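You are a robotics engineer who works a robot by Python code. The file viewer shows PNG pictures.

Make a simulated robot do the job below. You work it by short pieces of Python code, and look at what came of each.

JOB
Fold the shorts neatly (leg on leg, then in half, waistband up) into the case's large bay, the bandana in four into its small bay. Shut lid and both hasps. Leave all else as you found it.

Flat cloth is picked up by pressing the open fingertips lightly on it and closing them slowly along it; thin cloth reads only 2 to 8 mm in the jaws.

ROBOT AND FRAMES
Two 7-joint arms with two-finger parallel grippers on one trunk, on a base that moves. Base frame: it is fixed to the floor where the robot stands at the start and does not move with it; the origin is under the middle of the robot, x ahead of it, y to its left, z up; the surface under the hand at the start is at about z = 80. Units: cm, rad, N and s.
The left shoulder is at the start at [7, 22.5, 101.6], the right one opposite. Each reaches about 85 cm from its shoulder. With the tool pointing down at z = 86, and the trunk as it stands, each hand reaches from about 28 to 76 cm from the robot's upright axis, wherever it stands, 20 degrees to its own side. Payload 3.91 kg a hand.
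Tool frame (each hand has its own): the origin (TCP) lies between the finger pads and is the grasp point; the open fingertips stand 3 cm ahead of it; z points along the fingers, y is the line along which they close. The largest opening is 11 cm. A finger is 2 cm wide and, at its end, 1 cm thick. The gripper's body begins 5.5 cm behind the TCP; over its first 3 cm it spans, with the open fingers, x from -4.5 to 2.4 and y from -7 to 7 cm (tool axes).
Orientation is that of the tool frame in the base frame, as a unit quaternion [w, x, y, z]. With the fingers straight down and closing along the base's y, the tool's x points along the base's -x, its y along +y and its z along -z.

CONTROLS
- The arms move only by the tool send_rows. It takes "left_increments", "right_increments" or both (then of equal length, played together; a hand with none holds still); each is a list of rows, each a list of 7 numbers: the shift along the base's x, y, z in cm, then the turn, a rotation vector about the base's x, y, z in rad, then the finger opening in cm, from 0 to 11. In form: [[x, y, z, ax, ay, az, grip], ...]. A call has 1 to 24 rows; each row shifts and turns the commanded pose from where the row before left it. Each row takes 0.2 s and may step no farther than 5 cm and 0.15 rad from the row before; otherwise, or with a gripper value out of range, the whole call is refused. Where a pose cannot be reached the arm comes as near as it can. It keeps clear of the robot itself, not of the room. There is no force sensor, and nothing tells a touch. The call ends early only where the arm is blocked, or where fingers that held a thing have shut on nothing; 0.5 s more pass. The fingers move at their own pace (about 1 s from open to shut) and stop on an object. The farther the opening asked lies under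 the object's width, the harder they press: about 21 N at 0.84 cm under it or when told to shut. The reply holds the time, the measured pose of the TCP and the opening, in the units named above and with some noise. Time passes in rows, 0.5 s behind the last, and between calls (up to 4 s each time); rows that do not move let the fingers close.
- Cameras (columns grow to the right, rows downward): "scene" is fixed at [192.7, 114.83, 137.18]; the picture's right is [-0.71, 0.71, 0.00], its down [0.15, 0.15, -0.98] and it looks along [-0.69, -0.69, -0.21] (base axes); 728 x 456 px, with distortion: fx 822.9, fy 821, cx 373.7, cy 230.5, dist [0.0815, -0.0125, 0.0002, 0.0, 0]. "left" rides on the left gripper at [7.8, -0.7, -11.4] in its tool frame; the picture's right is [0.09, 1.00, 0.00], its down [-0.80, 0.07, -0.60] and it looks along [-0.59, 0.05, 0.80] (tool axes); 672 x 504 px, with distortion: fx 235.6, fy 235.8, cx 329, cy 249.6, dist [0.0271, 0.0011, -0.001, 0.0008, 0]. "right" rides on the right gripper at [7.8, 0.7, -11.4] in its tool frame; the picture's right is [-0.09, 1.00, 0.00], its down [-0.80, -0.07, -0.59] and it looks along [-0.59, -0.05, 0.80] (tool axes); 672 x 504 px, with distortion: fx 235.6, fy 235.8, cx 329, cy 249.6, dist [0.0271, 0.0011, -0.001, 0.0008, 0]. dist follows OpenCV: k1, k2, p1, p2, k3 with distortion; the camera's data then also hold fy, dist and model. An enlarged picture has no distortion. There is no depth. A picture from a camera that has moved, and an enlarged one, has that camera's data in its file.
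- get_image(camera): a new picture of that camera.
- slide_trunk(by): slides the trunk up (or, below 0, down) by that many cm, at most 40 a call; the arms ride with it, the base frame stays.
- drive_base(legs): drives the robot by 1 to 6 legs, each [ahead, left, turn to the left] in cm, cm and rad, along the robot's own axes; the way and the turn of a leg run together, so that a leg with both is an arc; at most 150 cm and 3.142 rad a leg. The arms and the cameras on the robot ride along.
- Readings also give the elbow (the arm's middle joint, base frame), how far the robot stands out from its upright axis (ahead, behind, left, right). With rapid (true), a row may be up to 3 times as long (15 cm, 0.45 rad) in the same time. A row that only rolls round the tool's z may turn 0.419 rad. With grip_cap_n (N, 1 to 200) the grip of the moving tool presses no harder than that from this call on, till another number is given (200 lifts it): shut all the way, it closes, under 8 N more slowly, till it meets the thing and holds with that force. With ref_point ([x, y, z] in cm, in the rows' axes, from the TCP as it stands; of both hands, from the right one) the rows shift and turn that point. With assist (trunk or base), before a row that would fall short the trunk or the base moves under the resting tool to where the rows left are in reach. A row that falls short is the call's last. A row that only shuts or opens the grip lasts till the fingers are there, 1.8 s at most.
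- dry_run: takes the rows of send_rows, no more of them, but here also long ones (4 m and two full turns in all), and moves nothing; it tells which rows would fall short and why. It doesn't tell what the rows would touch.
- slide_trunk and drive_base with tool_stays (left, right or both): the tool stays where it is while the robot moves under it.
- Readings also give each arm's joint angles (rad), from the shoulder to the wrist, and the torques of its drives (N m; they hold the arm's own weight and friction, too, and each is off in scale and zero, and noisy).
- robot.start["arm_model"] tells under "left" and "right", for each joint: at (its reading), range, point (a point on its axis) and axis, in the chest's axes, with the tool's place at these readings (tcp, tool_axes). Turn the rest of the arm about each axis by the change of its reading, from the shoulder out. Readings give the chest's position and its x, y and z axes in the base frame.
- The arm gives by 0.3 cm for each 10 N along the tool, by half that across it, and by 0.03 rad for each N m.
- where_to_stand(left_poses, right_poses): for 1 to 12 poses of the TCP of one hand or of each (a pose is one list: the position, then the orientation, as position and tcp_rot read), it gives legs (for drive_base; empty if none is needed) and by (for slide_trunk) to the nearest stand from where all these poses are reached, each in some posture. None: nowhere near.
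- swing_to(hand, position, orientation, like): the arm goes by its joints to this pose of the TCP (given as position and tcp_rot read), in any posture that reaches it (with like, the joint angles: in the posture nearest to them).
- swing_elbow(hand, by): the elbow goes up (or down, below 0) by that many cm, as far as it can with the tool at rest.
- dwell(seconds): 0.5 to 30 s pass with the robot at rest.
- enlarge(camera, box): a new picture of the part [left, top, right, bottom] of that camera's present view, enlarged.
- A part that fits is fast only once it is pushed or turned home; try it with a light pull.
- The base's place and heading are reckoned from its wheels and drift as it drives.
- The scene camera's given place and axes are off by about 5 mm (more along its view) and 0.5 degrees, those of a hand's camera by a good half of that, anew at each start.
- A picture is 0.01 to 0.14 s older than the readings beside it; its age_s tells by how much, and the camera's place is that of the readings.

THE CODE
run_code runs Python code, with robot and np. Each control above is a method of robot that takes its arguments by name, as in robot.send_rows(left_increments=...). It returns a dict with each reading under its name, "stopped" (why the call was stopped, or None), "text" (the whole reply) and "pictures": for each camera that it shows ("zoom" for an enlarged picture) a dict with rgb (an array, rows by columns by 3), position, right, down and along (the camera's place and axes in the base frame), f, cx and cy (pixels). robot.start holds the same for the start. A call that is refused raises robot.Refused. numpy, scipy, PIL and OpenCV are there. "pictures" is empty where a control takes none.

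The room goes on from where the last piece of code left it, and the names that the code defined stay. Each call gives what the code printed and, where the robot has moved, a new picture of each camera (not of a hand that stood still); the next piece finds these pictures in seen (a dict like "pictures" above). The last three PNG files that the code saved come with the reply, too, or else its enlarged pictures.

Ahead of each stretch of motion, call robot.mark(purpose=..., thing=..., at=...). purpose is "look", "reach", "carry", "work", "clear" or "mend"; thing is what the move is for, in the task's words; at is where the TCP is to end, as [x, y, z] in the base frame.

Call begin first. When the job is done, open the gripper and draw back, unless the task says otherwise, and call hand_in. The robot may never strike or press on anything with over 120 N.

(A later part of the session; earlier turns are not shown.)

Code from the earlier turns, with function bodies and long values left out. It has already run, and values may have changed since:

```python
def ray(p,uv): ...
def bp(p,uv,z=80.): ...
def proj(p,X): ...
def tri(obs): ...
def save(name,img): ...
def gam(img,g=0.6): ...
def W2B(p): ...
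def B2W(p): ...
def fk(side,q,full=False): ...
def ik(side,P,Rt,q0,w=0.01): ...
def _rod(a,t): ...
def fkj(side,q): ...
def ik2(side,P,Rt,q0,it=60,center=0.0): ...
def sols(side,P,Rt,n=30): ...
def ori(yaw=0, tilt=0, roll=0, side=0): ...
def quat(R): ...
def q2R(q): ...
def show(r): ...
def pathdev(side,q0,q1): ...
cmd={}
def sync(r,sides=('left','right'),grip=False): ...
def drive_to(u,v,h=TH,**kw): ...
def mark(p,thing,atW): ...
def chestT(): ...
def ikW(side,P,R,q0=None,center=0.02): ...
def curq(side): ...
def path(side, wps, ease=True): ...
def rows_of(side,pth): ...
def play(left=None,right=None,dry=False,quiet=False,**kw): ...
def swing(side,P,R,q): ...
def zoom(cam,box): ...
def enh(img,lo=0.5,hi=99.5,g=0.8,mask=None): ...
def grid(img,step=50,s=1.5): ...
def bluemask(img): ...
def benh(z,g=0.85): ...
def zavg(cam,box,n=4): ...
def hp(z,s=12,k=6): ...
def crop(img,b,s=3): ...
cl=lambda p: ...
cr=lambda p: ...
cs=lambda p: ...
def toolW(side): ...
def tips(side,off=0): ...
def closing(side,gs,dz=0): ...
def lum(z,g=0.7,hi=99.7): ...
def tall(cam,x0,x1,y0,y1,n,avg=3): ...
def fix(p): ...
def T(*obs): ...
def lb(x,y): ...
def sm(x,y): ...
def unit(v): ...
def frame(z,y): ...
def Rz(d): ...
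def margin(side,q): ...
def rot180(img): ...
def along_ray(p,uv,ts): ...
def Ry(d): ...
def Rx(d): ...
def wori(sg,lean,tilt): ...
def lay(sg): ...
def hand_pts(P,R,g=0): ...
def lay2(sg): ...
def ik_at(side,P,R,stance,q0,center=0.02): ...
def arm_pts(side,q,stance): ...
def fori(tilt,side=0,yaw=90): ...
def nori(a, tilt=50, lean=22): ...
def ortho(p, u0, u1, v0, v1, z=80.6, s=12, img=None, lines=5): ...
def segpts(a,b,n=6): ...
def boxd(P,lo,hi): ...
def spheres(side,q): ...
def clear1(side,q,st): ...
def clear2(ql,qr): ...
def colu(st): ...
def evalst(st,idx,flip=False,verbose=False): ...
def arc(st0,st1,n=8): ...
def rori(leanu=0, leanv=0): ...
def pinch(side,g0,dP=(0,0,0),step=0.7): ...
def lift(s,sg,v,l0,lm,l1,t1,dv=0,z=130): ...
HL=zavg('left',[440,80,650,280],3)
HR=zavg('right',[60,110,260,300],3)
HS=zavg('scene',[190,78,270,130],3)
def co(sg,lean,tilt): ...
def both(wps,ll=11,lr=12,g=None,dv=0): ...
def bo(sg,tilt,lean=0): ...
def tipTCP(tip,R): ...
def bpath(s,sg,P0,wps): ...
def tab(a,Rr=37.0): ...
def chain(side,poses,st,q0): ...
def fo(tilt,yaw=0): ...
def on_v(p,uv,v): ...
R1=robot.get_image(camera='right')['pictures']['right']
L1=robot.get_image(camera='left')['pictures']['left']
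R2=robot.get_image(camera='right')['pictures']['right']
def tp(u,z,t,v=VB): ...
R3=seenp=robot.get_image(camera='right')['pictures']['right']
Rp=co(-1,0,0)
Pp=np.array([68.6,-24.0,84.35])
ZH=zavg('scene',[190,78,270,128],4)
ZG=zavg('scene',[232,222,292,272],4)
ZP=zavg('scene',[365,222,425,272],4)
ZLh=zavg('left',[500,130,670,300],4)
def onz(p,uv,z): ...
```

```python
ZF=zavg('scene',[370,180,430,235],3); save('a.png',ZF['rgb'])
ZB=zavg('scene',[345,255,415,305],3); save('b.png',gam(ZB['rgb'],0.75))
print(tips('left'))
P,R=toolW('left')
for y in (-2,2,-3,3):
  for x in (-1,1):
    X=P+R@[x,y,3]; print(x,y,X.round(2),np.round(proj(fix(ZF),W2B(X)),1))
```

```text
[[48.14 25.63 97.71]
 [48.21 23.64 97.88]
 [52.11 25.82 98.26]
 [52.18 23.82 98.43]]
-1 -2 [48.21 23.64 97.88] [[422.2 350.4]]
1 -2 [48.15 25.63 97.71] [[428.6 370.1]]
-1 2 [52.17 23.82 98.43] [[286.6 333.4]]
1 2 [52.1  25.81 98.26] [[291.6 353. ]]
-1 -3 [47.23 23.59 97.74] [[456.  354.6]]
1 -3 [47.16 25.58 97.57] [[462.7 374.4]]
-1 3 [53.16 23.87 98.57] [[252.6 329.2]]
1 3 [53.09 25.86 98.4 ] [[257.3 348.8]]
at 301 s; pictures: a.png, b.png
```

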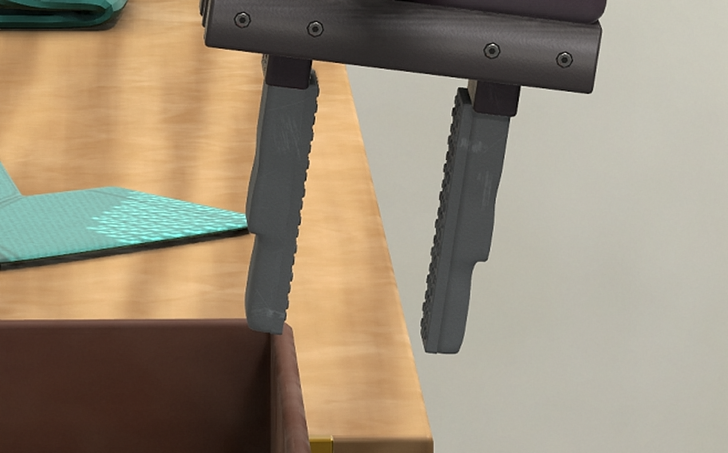

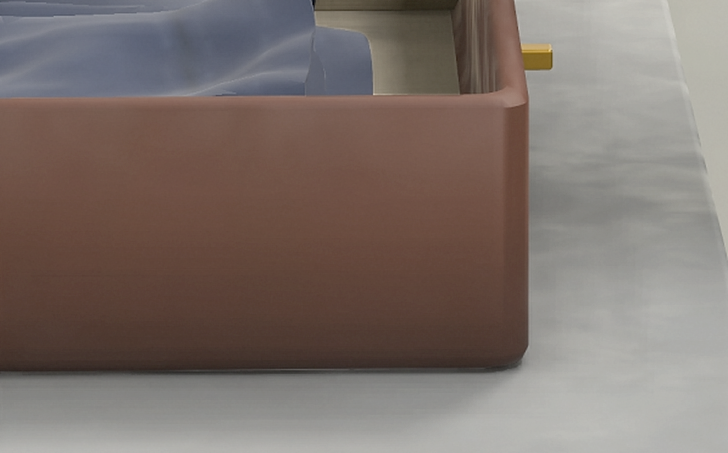

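```python
print('case bottom',on_v(ZB,(400,370),27.7))
YC=0.65
HG=np.array([86.35,-1.05,87.5])
def lidpt(a,r,off,dv=0):   # a: lid direction from +u in degrees (180 = shut)
    c,s=np.cos(np.radians(a)),np.sin(np.radians(a))
    return HG+Rz(YC)@np.array([r*c+off*s,dv,r*s-off*c])
def tabpose(a,t,r=37.45,d=0.8):
    R=fo(t,YC);return tipTCP(lidpt(a,r,1.15)+d*R[:,2],R),R
print(lidpt(78.3,37.45,1.15),lidpt(180,37.45,1.15))
st=(11.87,-1.36,1.2,135.6)
q=curq('right')
for P,R in [([68,-22,97],co(-1,0,10)),([76,-10,112],Rz(-45)@fo(45))]+[tabpose(a,t) for a,t in ((78.3,70),(100,62),(125,54),(150,48),(180,45))]:
    q,e=ik_at('right',P,R,st,q);print(np.round(P,1),q.round(2),round(e,2),round(margin('right',q),2),round(clear1('right',q,st),1))
Pg,Rg=tabpose(78.3,70)
Ppre=Pg-8*Rg[:,2]
pr=path('right',[(4,Pp+[0,0,6],Rp,6.0),(20,Ppre,Rg,10.5)])
pl=path('left',[(10,[50,39,100],co(1,3,10),0)])
r=play(left=pl,right=pr,dry=True)
# clearance of the hand from the lid's inner face on the way
n=np.array([-np.sin(np.radians(78.3)),0,np.cos(np.radians(78.3))])
print([round(((hand_pts(P,R,g)-HG)@n).min(),1) for P,R,g in pr])
```

```text
case bottom [53.82 27.7  80.85]
[ 95.07  -0.95 123.94] [48.9  -1.47 88.65]
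[ 68 -22  97] [ 1.51  0.67 -1.9   1.44 -1.08 -0.12  0.78] 0.0 0.39 10.4
[ 76 -10 112] [ 1.78 -0.07 -2.11  1.05 -1.47 -0.29  0.37] 0.0 0.0 9.3
[ 93.   -1.  124.7] [ 1.64  0.1  -1.74  0.89 -0.51 -0.66 -1.06] 0.0 0.5 8.9
[ 79.   -1.1 125.6] [ 1.53  0.33 -1.36  1.49 -1.1  -1.   -0.78] 0.0 0.37 6.6
[ 64.   -1.3 120.1] [ 2.14  0.15 -2.02  1.99 -1.26 -0.53  0.27] 0.0 0.21 8.4
[ 52.9  -1.4 108.7] [ 1.92 -0.09 -2.09  2.14 -1.47 -0.65  0.76] 0.0 0.0 5.2
[47.3 -1.5 90.2] [ 1.02  0.16 -1.98  1.78 -1.38 -1.41  0.21] 0.0 0.09 2.6
DRY: every row is in reach
[np.float64(11.2), np.float64(11.5), np.float64(11.8), np.float64(12.2), np.float64(11.4), np.float64(11.5), np.float64(11.3), np.float64(11.0), np.float64(10.6), np.float64(10.2), np.float64(9.7), np.float64(9.2), np.float64(8.7), np.float64(8.2), np.float64(7.8), np.float64(7.4), np.float64(7.1), np.float64(6.8), np.float64(6.5), np.float64(6.3), np.float64(6.2), np.float64(6.0), np.float64(5.9), np.float64(5.8)]
at 301 s; pictures: scene
```

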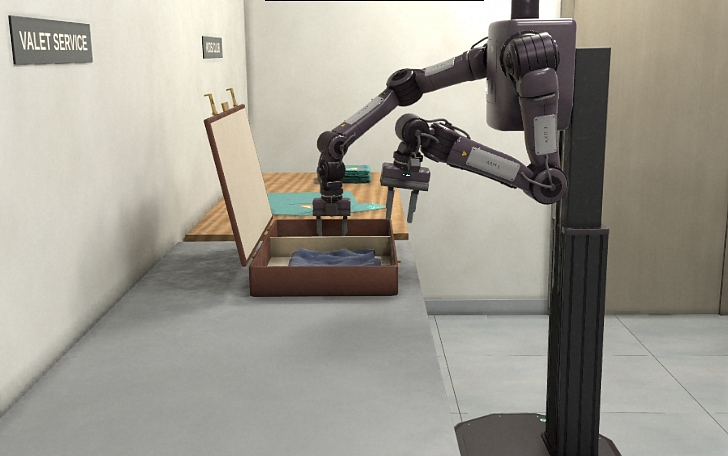

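```python
mark('reach','lid',Ppre)
k=8
pl=path('left',[(k,[50,39,100],co(1,3,10),0)])
r=play(left=pl,right=pr[:k])
R4=robot.get_image(camera='right')['pictures']['right']
save('a.png',ortho(R4,52,88,-33,-5,z=81.5,s=18,img=gam(R4['rgb'],0.65)))
z=zavg('scene',[250,200,410,300],2); save('b.png',z['rgb'])
```

```text
left W [ 50.03  38.96 100.03] g 0.0 q [ 0.01 -0.15  0.62  2.08  0.07 -1.89 -2.28]
right W [ 70.25 -21.81  97.97] g 10.5 q [ 1.59  0.5  -2.01  1.28 -1.16  0.01  0.68]
robot [11.87 -1.36] -0.743 chest z 135.72 t 303.1
left err [ 0.03 -0.04  0.03] [-0. -0.  0.]
right err [0.09 0.06 0.03] [0. 0. 0.]
at 303 s; pictures: scene, right, left, a.png, b.png
```

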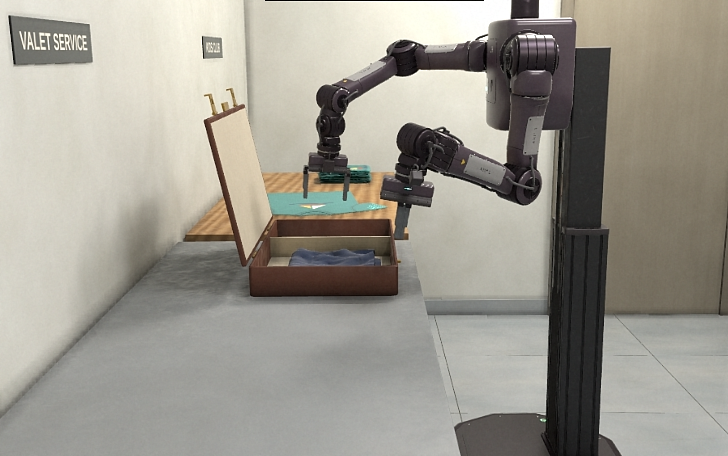

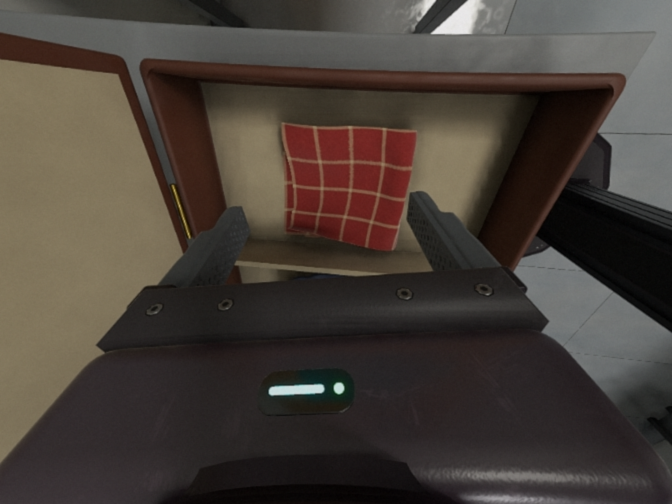

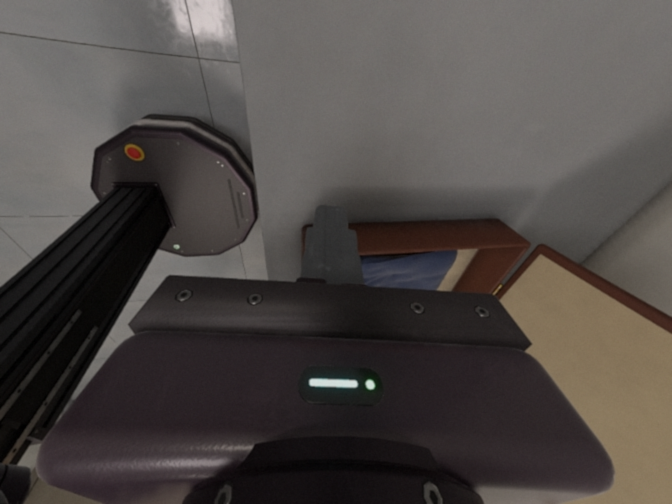

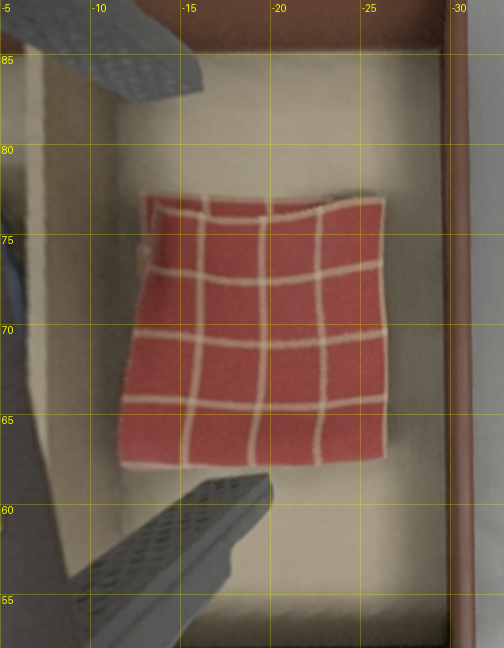

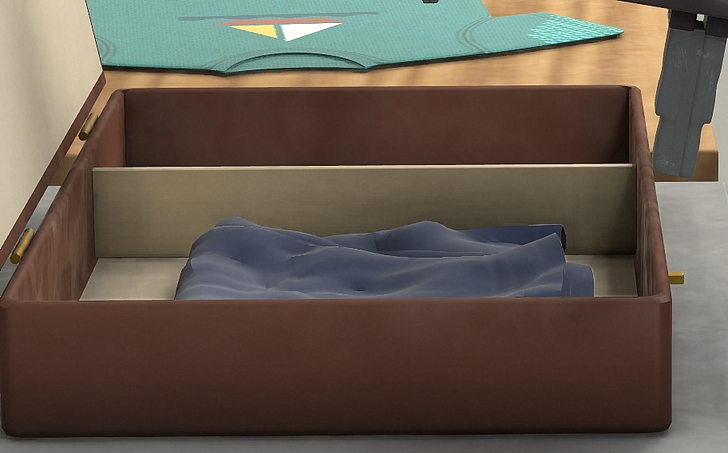

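```python
camp=np.array([7.8,0.7,-11.4]);cr=np.array([-0.09,1,0]);cd=np.array([-0.8,-0.07,-0.59]);ca=np.array([-0.59,-0.05,0.8])
pts=np.array([[55,-8,83],[55,22,83],[78,-8,83],[78,22,83]])
for i,(P,R,g) in enumerate(pr):
    if i<7 or i%2: continue
    X=(pts-P)@R-camp;print(i,P.round(0),[(int(329+235*x@cr/(x@ca)),int(250+235*x@cd/(x@ca))) for x in X])
print(onz(R4,(173,184),87.5),onz(R4,(190,240),87.5),onz(R4,(141,61),87.4),onz(R4,(626,76),87.4))
```

```text
8 [ 71. -21. 100.] [(443, 285), (391, 399), (287, 258), (282, 377)]
10 [ 73. -18. 105.] [(449, 295), (377, 410), (309, 243), (274, 367)]
12 [ 75. -15. 109.] [(458, 319), (361, 428), (337, 243), (268, 360)]
14 [ 78. -12. 114.] [(464, 358), (341, 453), (363, 259), (266, 359)]
16 [ 80.  -9. 118.] [(463, 408), (316, 484), (382, 289), (263, 364)]
18 [ 82.  -6. 121.] [(453, 467), (284, 519), (391, 325), (257, 376)]
20 [ 84.  -3. 124.] [(435, 527), (247, 553), (391, 362), (247, 390)]
22 [ 85.  -2. 127.] [(416, 577), (214, 580), (386, 392), (238, 401)]
[[ 86.87 -20.54  87.5 ]] [[ 86.87 -14.03  87.5 ]] [[ 86.4  -30.18  87.4 ]] [[ 50.9  -30.68  87.4 ]]
at 303 s; pictures: none, as the robot has not moved
```

```python
ZS2=zavg('scene',[280,232,390,280],5); save('a.png',gam(ZS2['rgb'],0.7))
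save('b.png',ortho(L1,48,88,-4,30,z=82.5,s=16,img=gam(L1['rgb'],0.6)))
save('c.png',ortho(R1,48,66,-14,30,z=82.5,s=16,img=gam(R1['rgb'],0.6)))
```

```text
at 303 s; pictures: a.png, b.png, c.png
```

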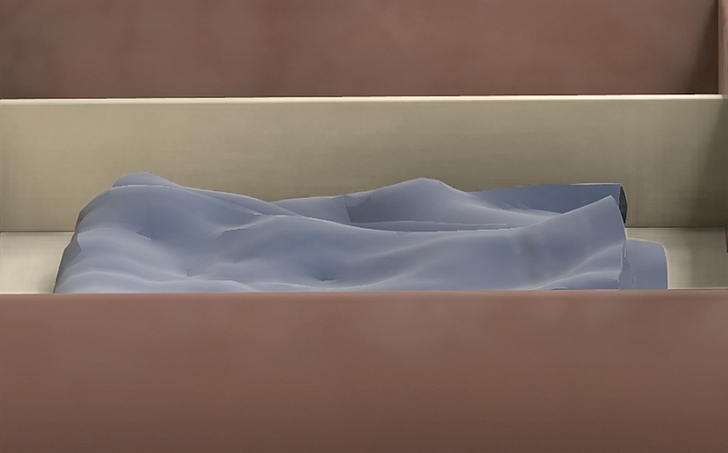

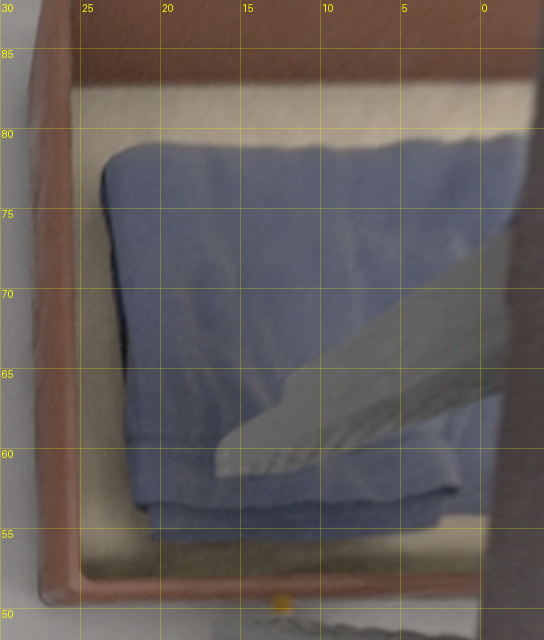

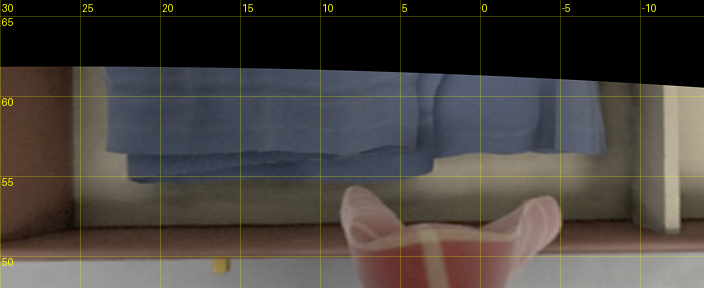

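```python
r=play(right=pr[k:])
ZT1=zavg('right',[200,60,460,270],3); save('a.png',gam(ZT1['rgb'],0.75))
ZH2=zavg('scene',[190,70,290,133],3); save('b.png',ZH2['rgb'])
```

```text
left W [ 50.02  39.07 100.  ] g 0.0 q [ 0.01 -0.15  0.62  2.08  0.07 -1.89 -2.28]
right W [ 85.52  -0.88 127.45] g 10.5 q [ 2.07  0.08 -2.19  1.34 -0.76 -0.57 -0.31]
robot [11.87 -1.36] -0.743 chest z 135.67 t 306.7
right err [0.03 0.18 0.02] [-0.  0. -0.]
at 307 s; pictures: scene, right, a.png, b.png
```

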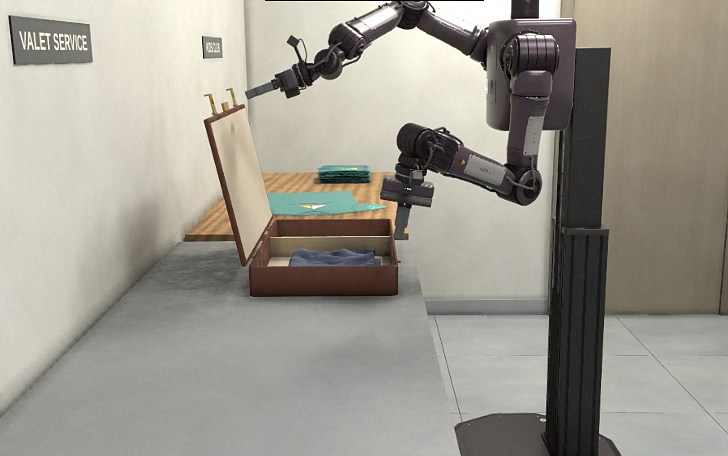

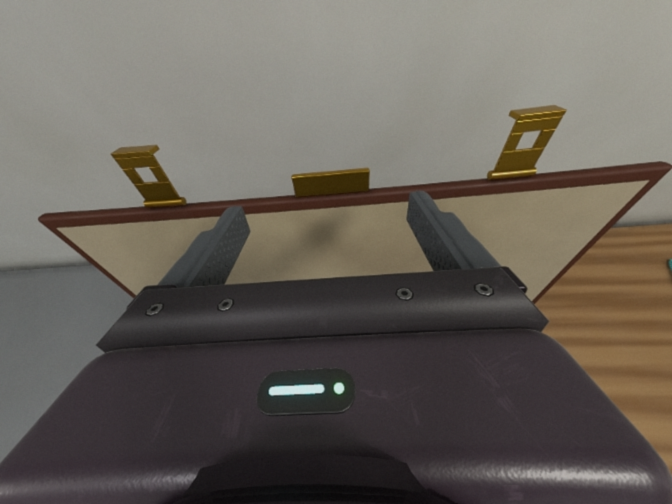

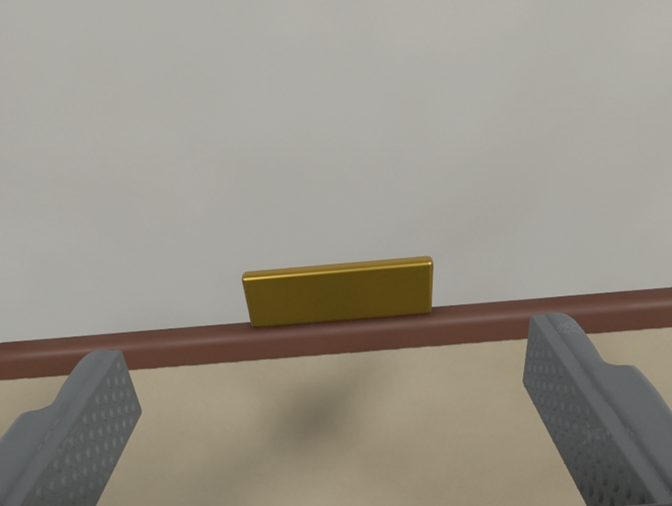

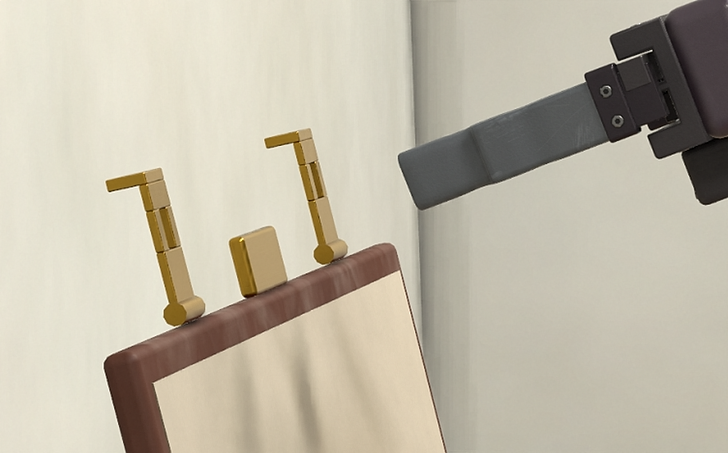

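```python
P,R=toolW('right'); tipL=P+R@[0,-6.0,3]
o=on_v(ZH2,(409.5,182.5),tipL[1]); off=tipL-o; print(tipL,o,off)
tb=on_v(ZH2,(246,297),2.6)+off; tt=on_v(ZH2,(233,238),2.6)+off; print('tab base',tb,'tip',tt)
# hand camera: corners of the tab's inner face on the lid's plane
def on_plane(p,uv,X0,n):
    d=B2W(np.array(p['right'])*(uv[0]-p['cx'])/p['f']+np.array(p['down'])*(uv[1]-p['cy'])/p['f']+np.array(p['along']));o=B2W(p['position'])
    return o+d*((X0-o)@n)/(d@n)
nn=Rz(YC)@n
for uv in [(243,279),(433,264),(252,327),(432,312)]: print(uv,on_plane(ZT1,uv,tb+0.3*nn,nn).round(2))
print('model base',lidpt(78.3,35.7,1.15),'tip',lidpt(78.3,37.8,1.15))
```

```text
[ 88.28   5.14 126.39] [ 87.9    5.14 126.96] [ 0.38 -0.   -0.57]
tab base [ 94.58   2.6  122.23] tip [ 94.96   2.6  124.32]
(243, 279) [ 94.8    2.73 124.79]
(433, 264) [ 94.87  -4.33 124.74]
(252, 327) [ 94.38   2.77 122.76]
(432, 312) [ 94.46  -4.37 122.77]
model base [ 94.72  -0.96 122.23] tip [ 95.14  -0.95 124.28]
at 307 s; pictures: none, as the robot has not moved
```

```python
HG=np.array([86.3,-0.95,87.5])
Pg,Rg=tabpose(78.3,70)
mark('reach','lid',Pg)
pr=path('right',[(6,Pg,Rg,9.5)])+[(Pg,Rg,6.2)]
r=play(right=pr)
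ZT2=zavg('right',[200,110,460,290],2); save('a.png',gam(ZT2['rgb'],0.75))
ZH3=zavg('scene',[190,70,290,133],2); save('b.png',ZH3['rgb'])
```

```text
left W [ 50.    38.94 100.02] g 0.0 q [ 0.01 -0.15  0.62  2.08  0.07 -1.89 -2.28]
right W [ 93.09  -1.17 124.71] g 6.97 q [ 1.85 -0.   -2.16  0.93 -0.59 -0.47 -0.59]
robot [11.87 -1.36] -0.743 chest z 135.64 t 309.8
right err [ 0.14 -0.3   0.02] [-0.01  0.01 -0.  ]
at 310 s; pictures: scene, right, a.png, b.png
```

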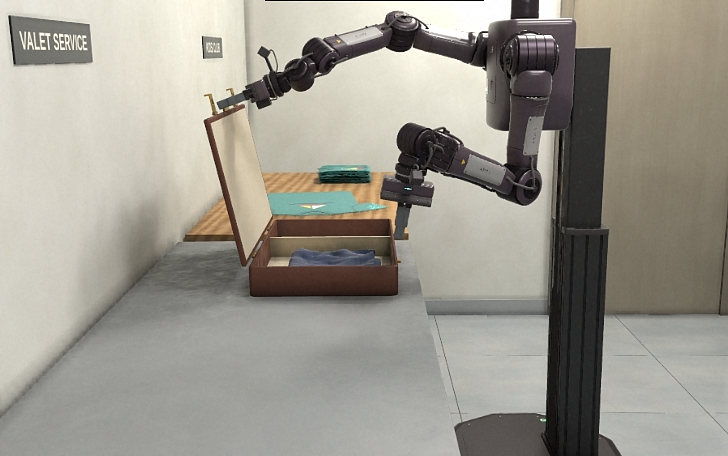

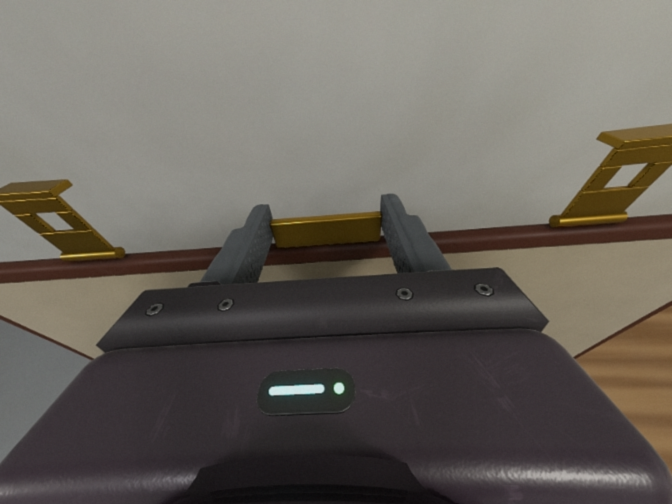

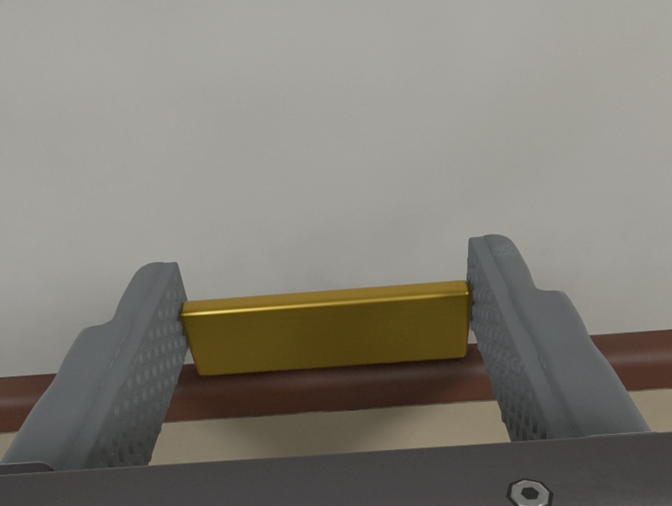

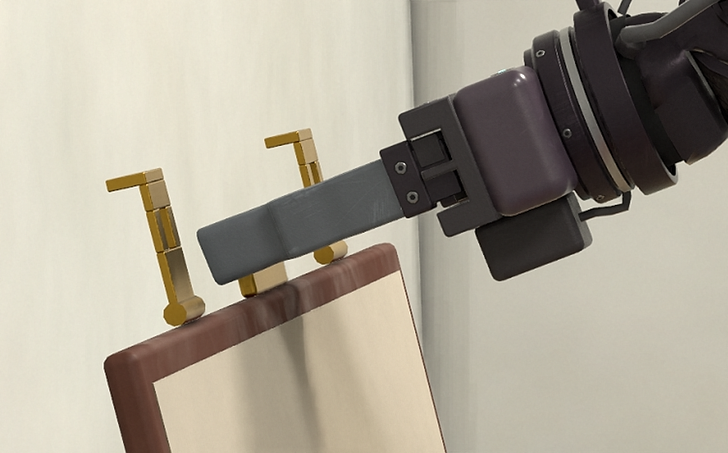

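```python
HG=np.array([86.3,-1.25,87.5])
def tl(a): return np.interp(a,[78.3,100,125,150,180],[70,63,56,50,46])
def arc(a0,a1,n,g=6.0,e0=0.35,e1=0.35):
    from scipy.interpolate import CubicHermiteSpline
    s=CubicHermiteSpline([0,1],[0,1],[e0,e1])(np.arange(1,n+1)/n)
    return [tabpose(a0+(a1-a0)*x,tl(a0+(a1-a0)*x))+(g,) for x in s]
full=arc(78.3,180,24)
r=play(right=full,dry=True)
p1=arc(78.3,160,21)
if 'every row' in r['text']:
    mark('work','lid',full[-1][0])
    r=play(right=p1)
    z=zavg('scene',[340,170,460,280],2); save('a.png',z['rgb'])
```

```text
DRY: every row is in reach
left W [50.05 39.   99.99] g 0.0 q [ 0.01 -0.15  0.62  2.08  0.07 -1.89 -2.28]
right W [ 50.19  -1.72 102.75] g 6.99 q [ 1.85 -0.35 -2.28  2.1  -1.46 -0.7   1.05]
robot [11.87 -1.36] -0.743 chest z 135.65 t 314.4
right err [ 0.34 -0.06 -0.09] [ 0.   -0.01  0.  ]
at 314 s; pictures: scene, right, a.png
```

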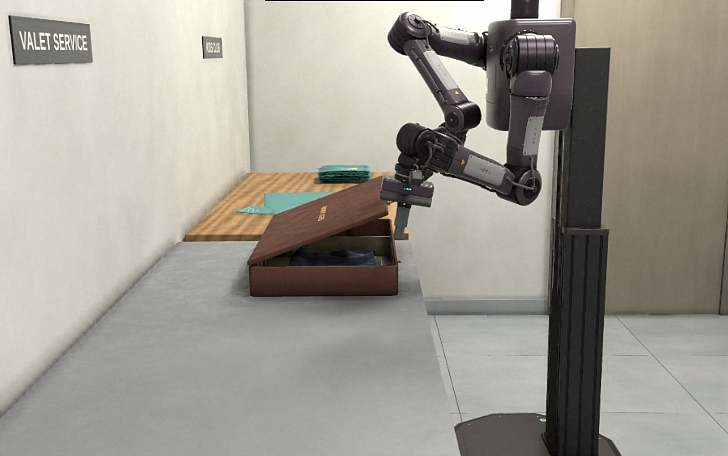

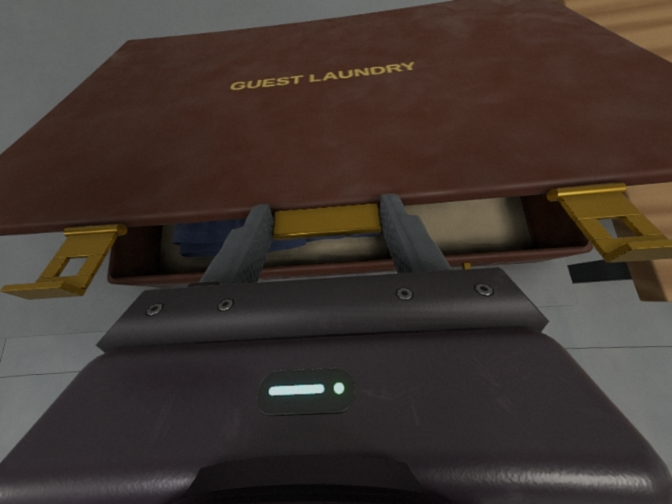

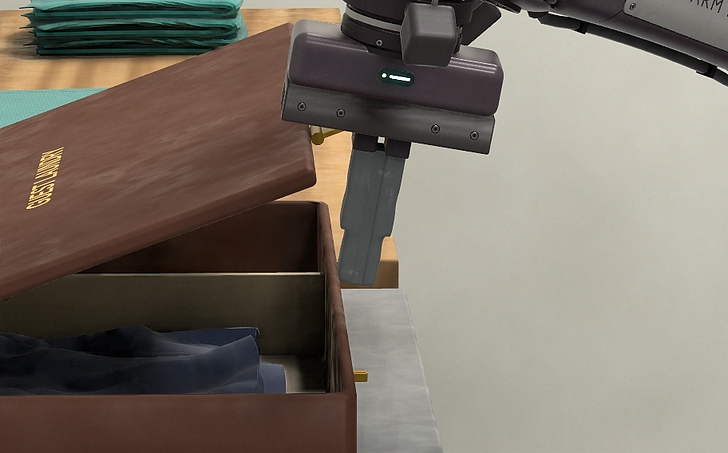

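```python
HG=np.array([86.55,-1.3,87.5])
p2=arc(160,180.1,9,e0=0.6,e1=0.15)
r=play(right=p2,dry=True)
if 'every row' in r['text']:
    r=play(right=p2)
    ZC=zavg('scene',[365,232,435,276],3); save('a.png',gam(ZC['rgb'],0.8))
```

```text
DRY: right hand would fall short: row 2, 3, 4, 5 (row 2: the arm would meet the robot's body; short by 0.8 cm and 0.0 rad; another posture of the arm reaches the last pose; with assist the robot looks for a place from which the rows are in reach)
at 314 s; pictures: scene
```

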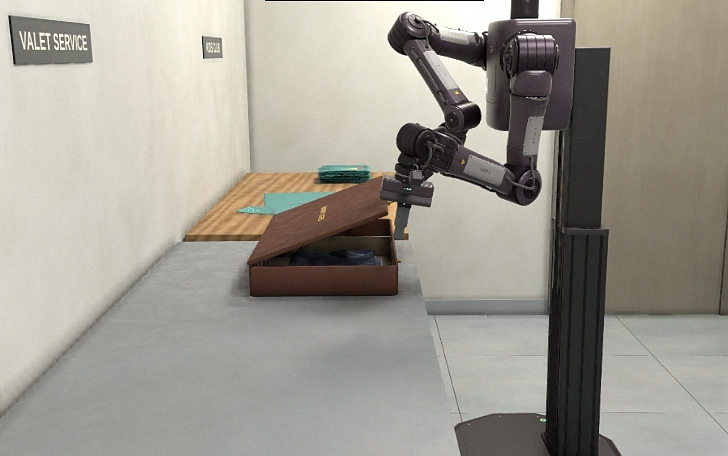

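```python
t160=np.interp(160,[78.3,100,125,150,180],[70,63,56,50,46])
for te,tm in ((40,42),(35,38),(30,35),(25,30)):
    def tl(a): return np.interp(a,[160,168,180],[t160,tm,te])
    p2=arc(160,180.1,9,e0=0.6,e1=0.15)
    try:
        print(te,tm); r=play(right=p2,dry=True)
    except AssertionError as e: print(e)
```

```text
40 42
DRY: every row is in reach
35 38
DRY: every row is in reach
30 35
DRY: every row is in reach
25 30
DRY: every row is in reach
at 314 s; pictures: scene
```

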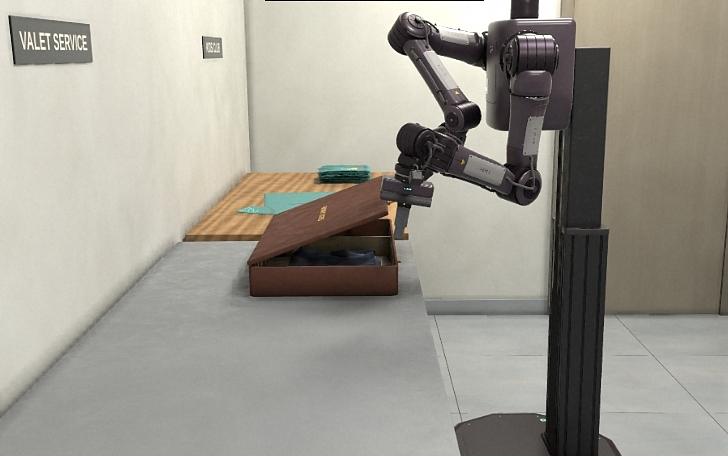

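```python
def tl(a): return np.interp(a,[160,168,180],[t160,39,35])
p2=arc(160,180.1,9,e0=0.6,e1=0.15)
r=play(right=p2,dry=True)
if 'every row' in r['text']:
    mark('work','lid',p2[-1][0])
    r=play(right=p2)
    ZC=zavg('scene',[365,232,435,276],3); save('a.png',gam(ZC['rgb'],0.8))
```

```text
DRY: every row is in reach
left W [ 49.95  38.98 100.01] g 0.0 q [ 0.01 -0.15  0.62  2.08  0.07 -1.89 -2.28]
right W [47.94 -1.78 90.58] g 6.99 q [ 1.44 -0.1  -2.31  1.85 -1.19 -0.89  0.5 ]
robot [11.87 -1.36] -0.743 chest z 135.68 t 316.5
right err [ 0.1  -0.04  0.19] [ 0.   -0.01  0.  ]
at 316 s; pictures: scene, right, a.png
```

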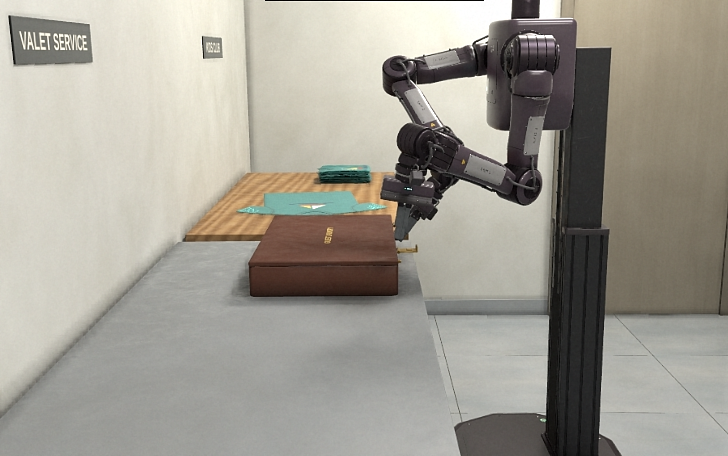

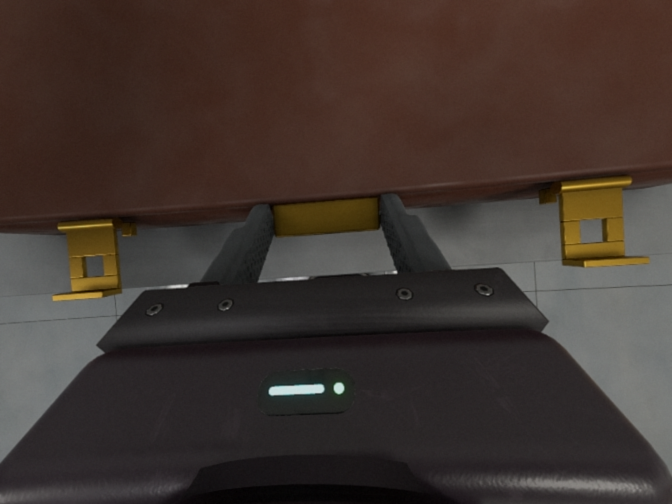

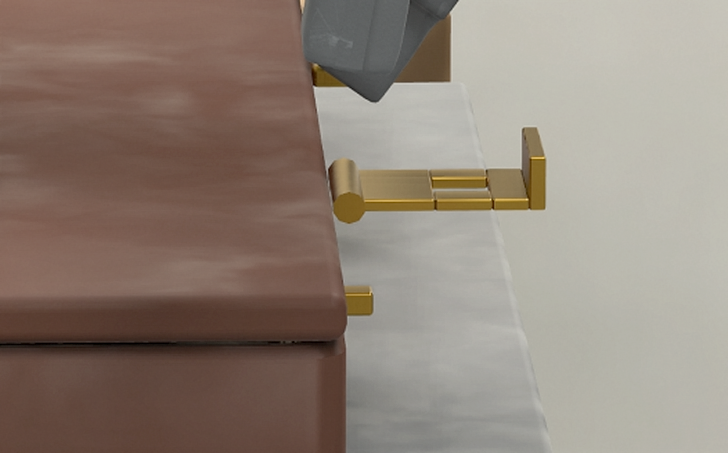

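```python
ZA=zavg('right',[520,160,672,290],3); save('a.png',gam(ZA['rgb'],0.7))
ZBh=zavg('right',[20,195,172,325],3); save('b.png',gam(ZBh['rgb'],0.7))
P,R=toolW('right'); 
for nme,uv,v in [('axisL',(349,206),16.4),('Ltop',(538,157),16.4),('pin tip',(373,302),15.1),('lid top front',(330,300),27.5)]:
    print(nme,(on_v(ZC,uv,v)+[-0.15+0.02*(25-v),0,-0.52]).round(2))
lo=P+R@[-1,-4.4,3]; print('finger low corner',lo.round(2),on_v(ZC,(375,101),lo[1]).round(2))
```

```text
axisL [49.87 16.4  88.32]
Ltop [45.28 16.4  89.52]
pin tip [49.23 15.1  85.58]
lid top front [50.63 27.5  88.81]
finger low corner [48.82  2.64 87.56] [48.51  2.64 88.27]
at 316 s; pictures: a.png, b.png
```

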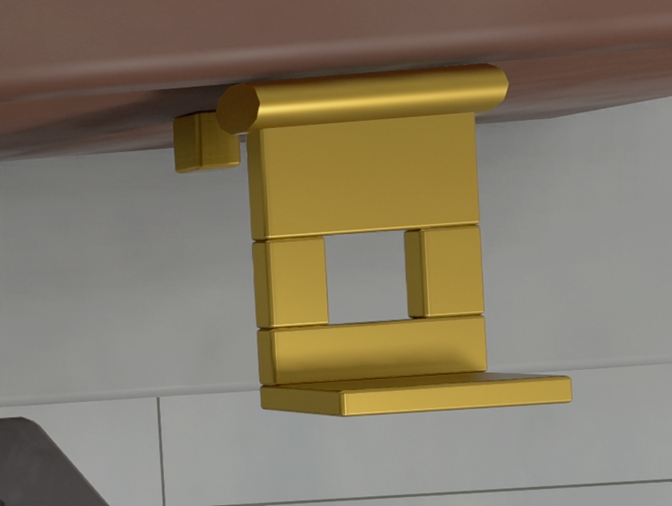

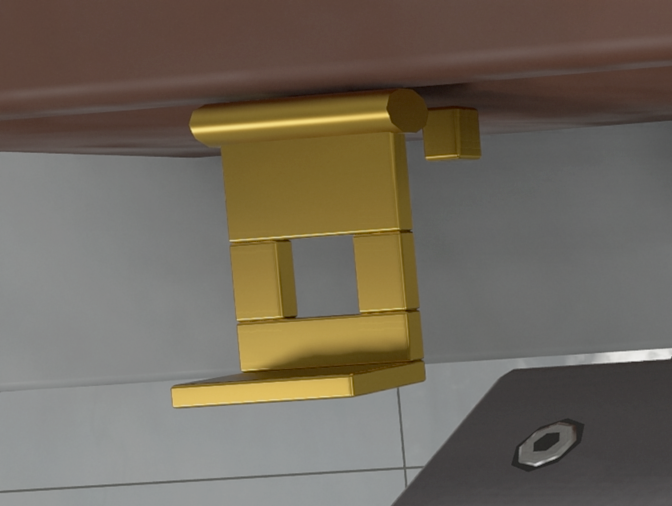

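```python
zc=88.35
for nme,p,uv,z in [('R axis in',ZA,(236,108),zc),('R axis out',ZA,(497,87),zc),('R Ltop in',ZA,(344,403),zc+1.22),('R Ltop out',ZA,(571,389),zc+1.22),('R slot',ZA,(375,277),zc+0.15),
                   ('L axis in',ZBh,(408,110),zc),('L axis out',ZBh,(200,124),zc),('L Ltop in',ZBh,(353,386),zc+1.22),('L Ltop out',ZBh,(172,397),zc+1.22),('L slot',ZBh,(317,277),zc+0.15)]:
    print(nme,onz(p,uv,z).round(2))
print(B2W(ZA['position']))
```

```text
R axis in [[ 50.39 -16.09  88.35]]
R axis out [[ 50.45 -20.14  88.35]]
R Ltop in [[ 45.61 -16.42  89.57]]
R Ltop out [[ 45.64 -19.66  89.57]]
R slot [[ 47.49 -18.    88.5 ]]
L axis in [[49.99 13.35 88.35]]
L axis out [[49.99 17.39 88.35]]
L Ltop in [[45.2  13.49 89.57]]
L Ltop out [[45.16 16.78 89.57]]
L slot [[47.05 15.16 88.5 ]]
[ 47.5   -2.31 104.54]
at 316 s; pictures: none, as the robot has not moved
```

```python
AX={'right':np.array([50.38,-18.0,88.3]),'left':np.array([49.93,15.1,88.3])}
def Q(s,b):
    c,sn=np.cos(np.radians(b)),np.sin(np.radians(b))
    return AX[s]+Rz(YC)@np.array([-4.72*c-1.24*sn,0,-4.72*sn+1.24*c])
def hR(b,t0=22,t1=45): return fo(np.interp(b,[0,90],[t0,t1]),YC)
def hpose(s,b,R,extra=0): return tipTCP(Q(s,b)+extra*R[:,2],R),R
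P0,R0c,_=cmd['right']
Ph,Rh=hpose('right',0,hR(0),-1.6)
prA=[(P0+[0,0,0.1],R0c,8.6)]+path('right',[(3,P0-3.2*R0c[:,2]+[0,0,0.6],R0c,8.6),(7,Ph+[-0.3,1.0,1.5],Rh,0),(3,Ph,Rh,0)])
RS=co(1,0,14); PS=tipTCP([60,3,88.6],RS)
plA=path('left',[(12,PS+[-0.3,0.6,3.0],RS,0),(4,PS,RS,0)])
r=play(left=plA,right=prA,dry=True)
prB=[hpose('right',b,hR(b))+(0,) for b in (0,12,26,40,54,66,76,84,90)]
r=play(left=plA[1::2],right=(prA[1::2]+prB),dry=True,rapid=True)
```

```text
DRY: every row is in reach
DRY: every row is in reach
at 316 s; pictures: scene
```

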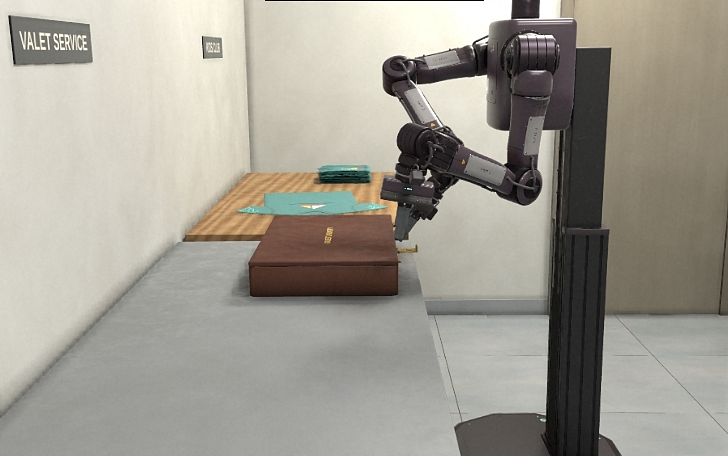

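```python
mark('clear','lid',P0)
r=play(right=[(P0,R0c,8.6)],quiet=True); print(r['right_gripper_width'])
prA=path('right',[(3,P0-3.2*R0c[:,2]+[0,0,0.6],R0c,8.6),(8,Ph+[-0.3,1.0,1.5],Rh,0),(4,Ph,Rh,0)])
plA=path('left',[(11,PS+[-0.3,0.6,3.0],RS,0),(4,PS,RS,0)])
mark('reach','right hasp',Ph)
r=play(left=plA,right=prA)
ZA2=zavg('right',[240,120,420,280],2); save('a.png',gam(ZA2['rgb'],0.7))
ZC2=zavg('scene',[365,205,445,265],2); save('b.png',gam(ZC2['rgb'],0.8))
```

```text
8.59
left W [59.24  2.94 91.87] g 0.0 q [ 0.14  0.07 -0.62  1.67  0.18 -1.54 -1.13]
right W [ 44.02 -18.02  93.77] g 0.0 q [ 1.5   0.83 -2.29  2.31 -0.82 -0.9  -0.34]
robot [11.87 -1.35] -0.743 chest z 135.55 t 322.1
left err [-0.03 -0.05  0.36] [ 0.  0. -0.]
right err [ 0.08  0.06 -0.04] [ 0. -0.  0.]
at 322 s; pictures: scene, right, left, a.png, b.png
```

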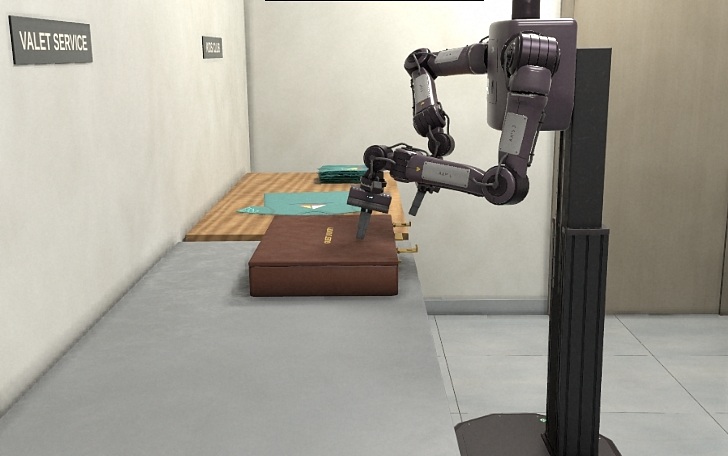

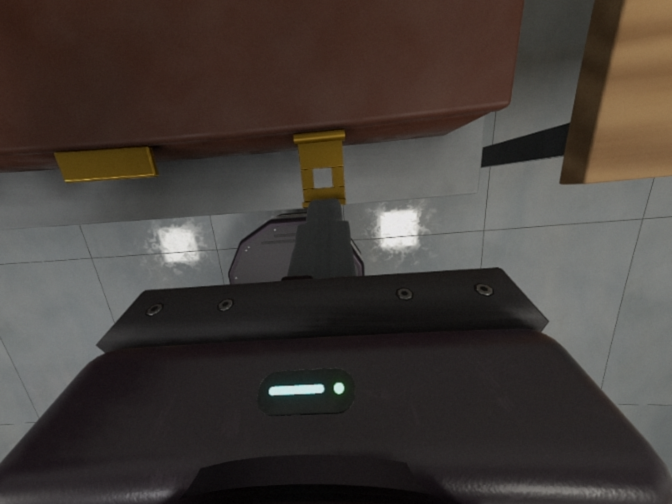

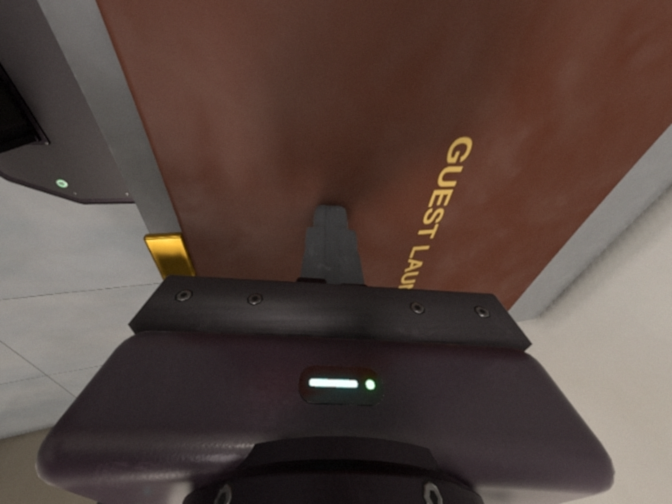

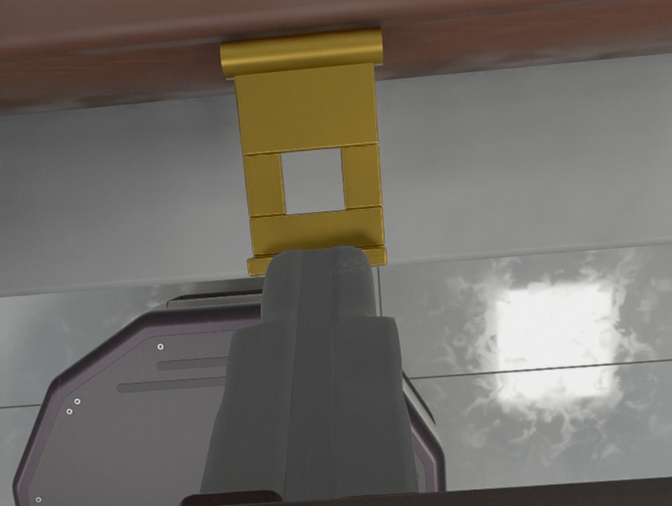

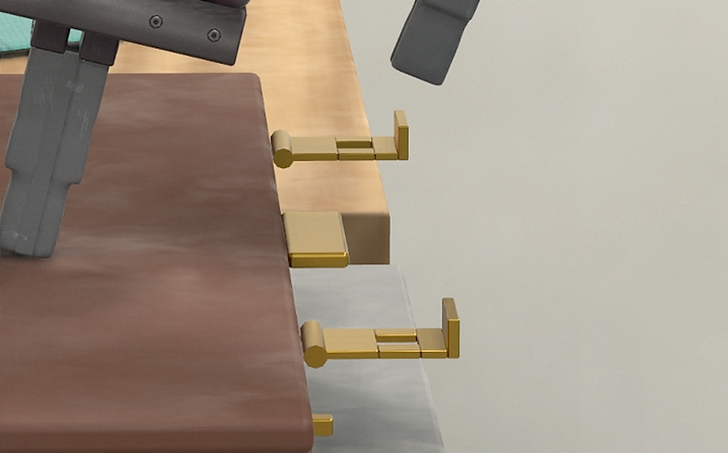

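```python
prB=[hpose('right',0,hR(0),-0.7)+(0,)]+[hpose('right',b,hR(b))+(0,) for b in (4,16,29,42,54,65,74,81,86,90)]
plB=path('left',[(3,PS+[0,0,-0.35],RS,0)])
r=play(left=plB,right=prB,dry=True)
if 'every row' in r['text']:
    mark('work','right hasp',prB[-1][0])
    r=play(left=plB,right=prB)
    ZA2=zavg('right',[240,100,420,260],2); save('a.png',gam(ZA2['rgb'],0.7))
    ZC2=zavg('scene',[375,215,435,260],2); save('b.png',gam(ZC2['rgb'],0.8))
```

```text
DRY: every row is in reach
left W [59.23  2.94 91.83] g 0.0 q [ 0.14  0.07 -0.62  1.66  0.18 -1.54 -1.13]
right W [ 46.91 -18.    85.83] g 0.0 q [ 1.04  0.69 -2.56  1.94  0.98 -1.1  -1.74]
robot [11.87 -1.36] -0.743 chest z 135.65 t 324.7
left err [-0.05 -0.05  0.67] [ 0. -0. -0.]
right err [-0.11  0.04  0.13] [-0.    0.    0.01]
at 325 s; pictures: scene, right, a.png, b.png
```

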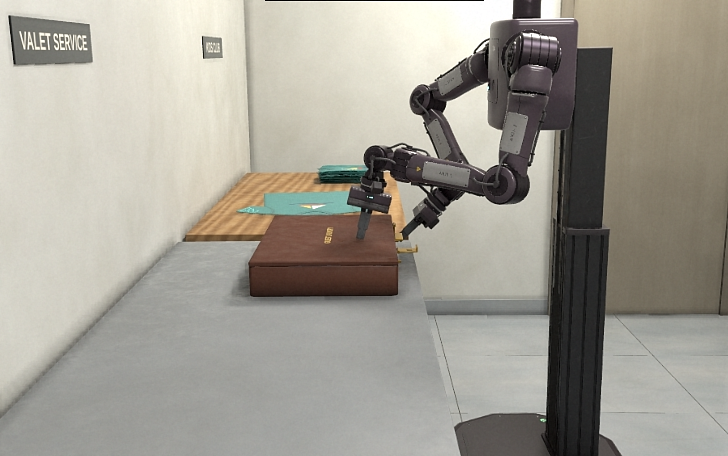

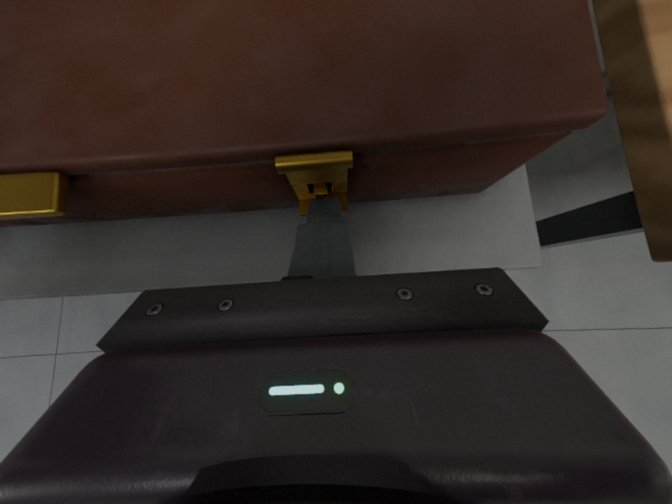

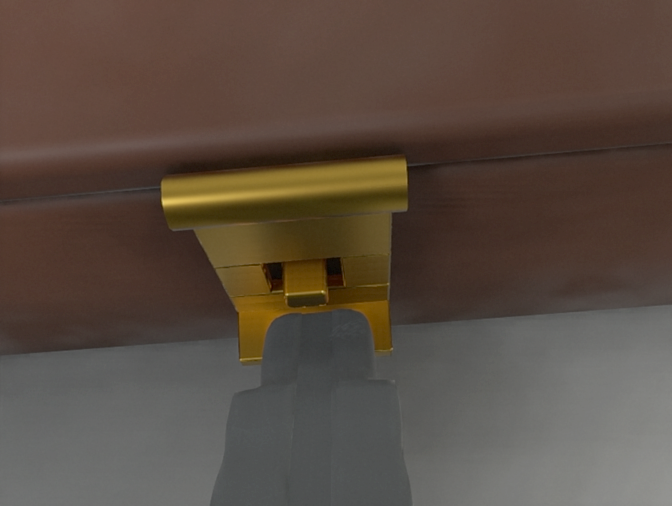

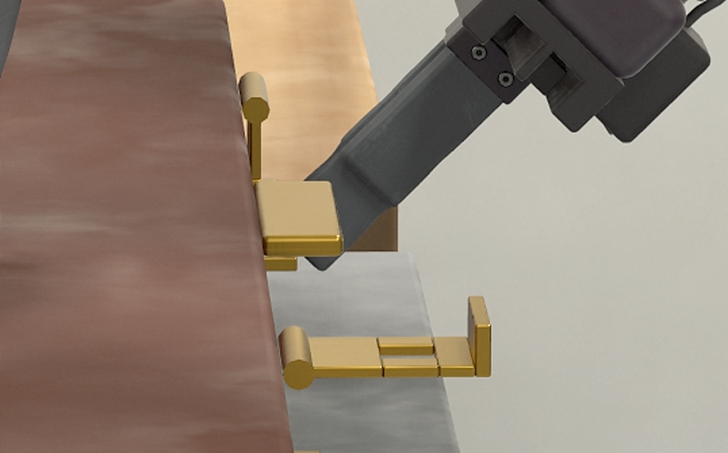

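```python
a0=on_v(ZC2,(256,108),-16); l0=on_v(ZC2,(297,264),-16.4); print('before',(l0-a0).round(2))
P1,R1c,_=cmd['right']
r=play(right=[(P1+np.array([0.2,0,-0.14]),R1c,0),(P1+np.array([0.42,0,-0.3]),R1c,0)])
ZA3=zavg('right',[240,100,420,260],2); save('a.png',gam(ZA3['rgb'],0.7))
ZC3=zavg('scene',[375,215,435,260],2); save('b.png',gam(ZC3['rgb'],0.8))
```

```text
before [-1.23 -0.4  -4.69]
left W [59.21  2.94 91.84] g 0.0 q [ 0.14  0.07 -0.62  1.65  0.18 -1.53 -1.13]
right W [ 46.92 -17.99  85.82] g 0.0 q [ 0.99  0.73 -2.49  1.93  0.97 -1.08 -1.78]
robot [11.86 -1.36] -0.743 chest z 135.7 t 325.4
right err [-0.52  0.05  0.42] [-0.  0.  0.]
at 325 s; pictures: scene, a.png, b.png
```

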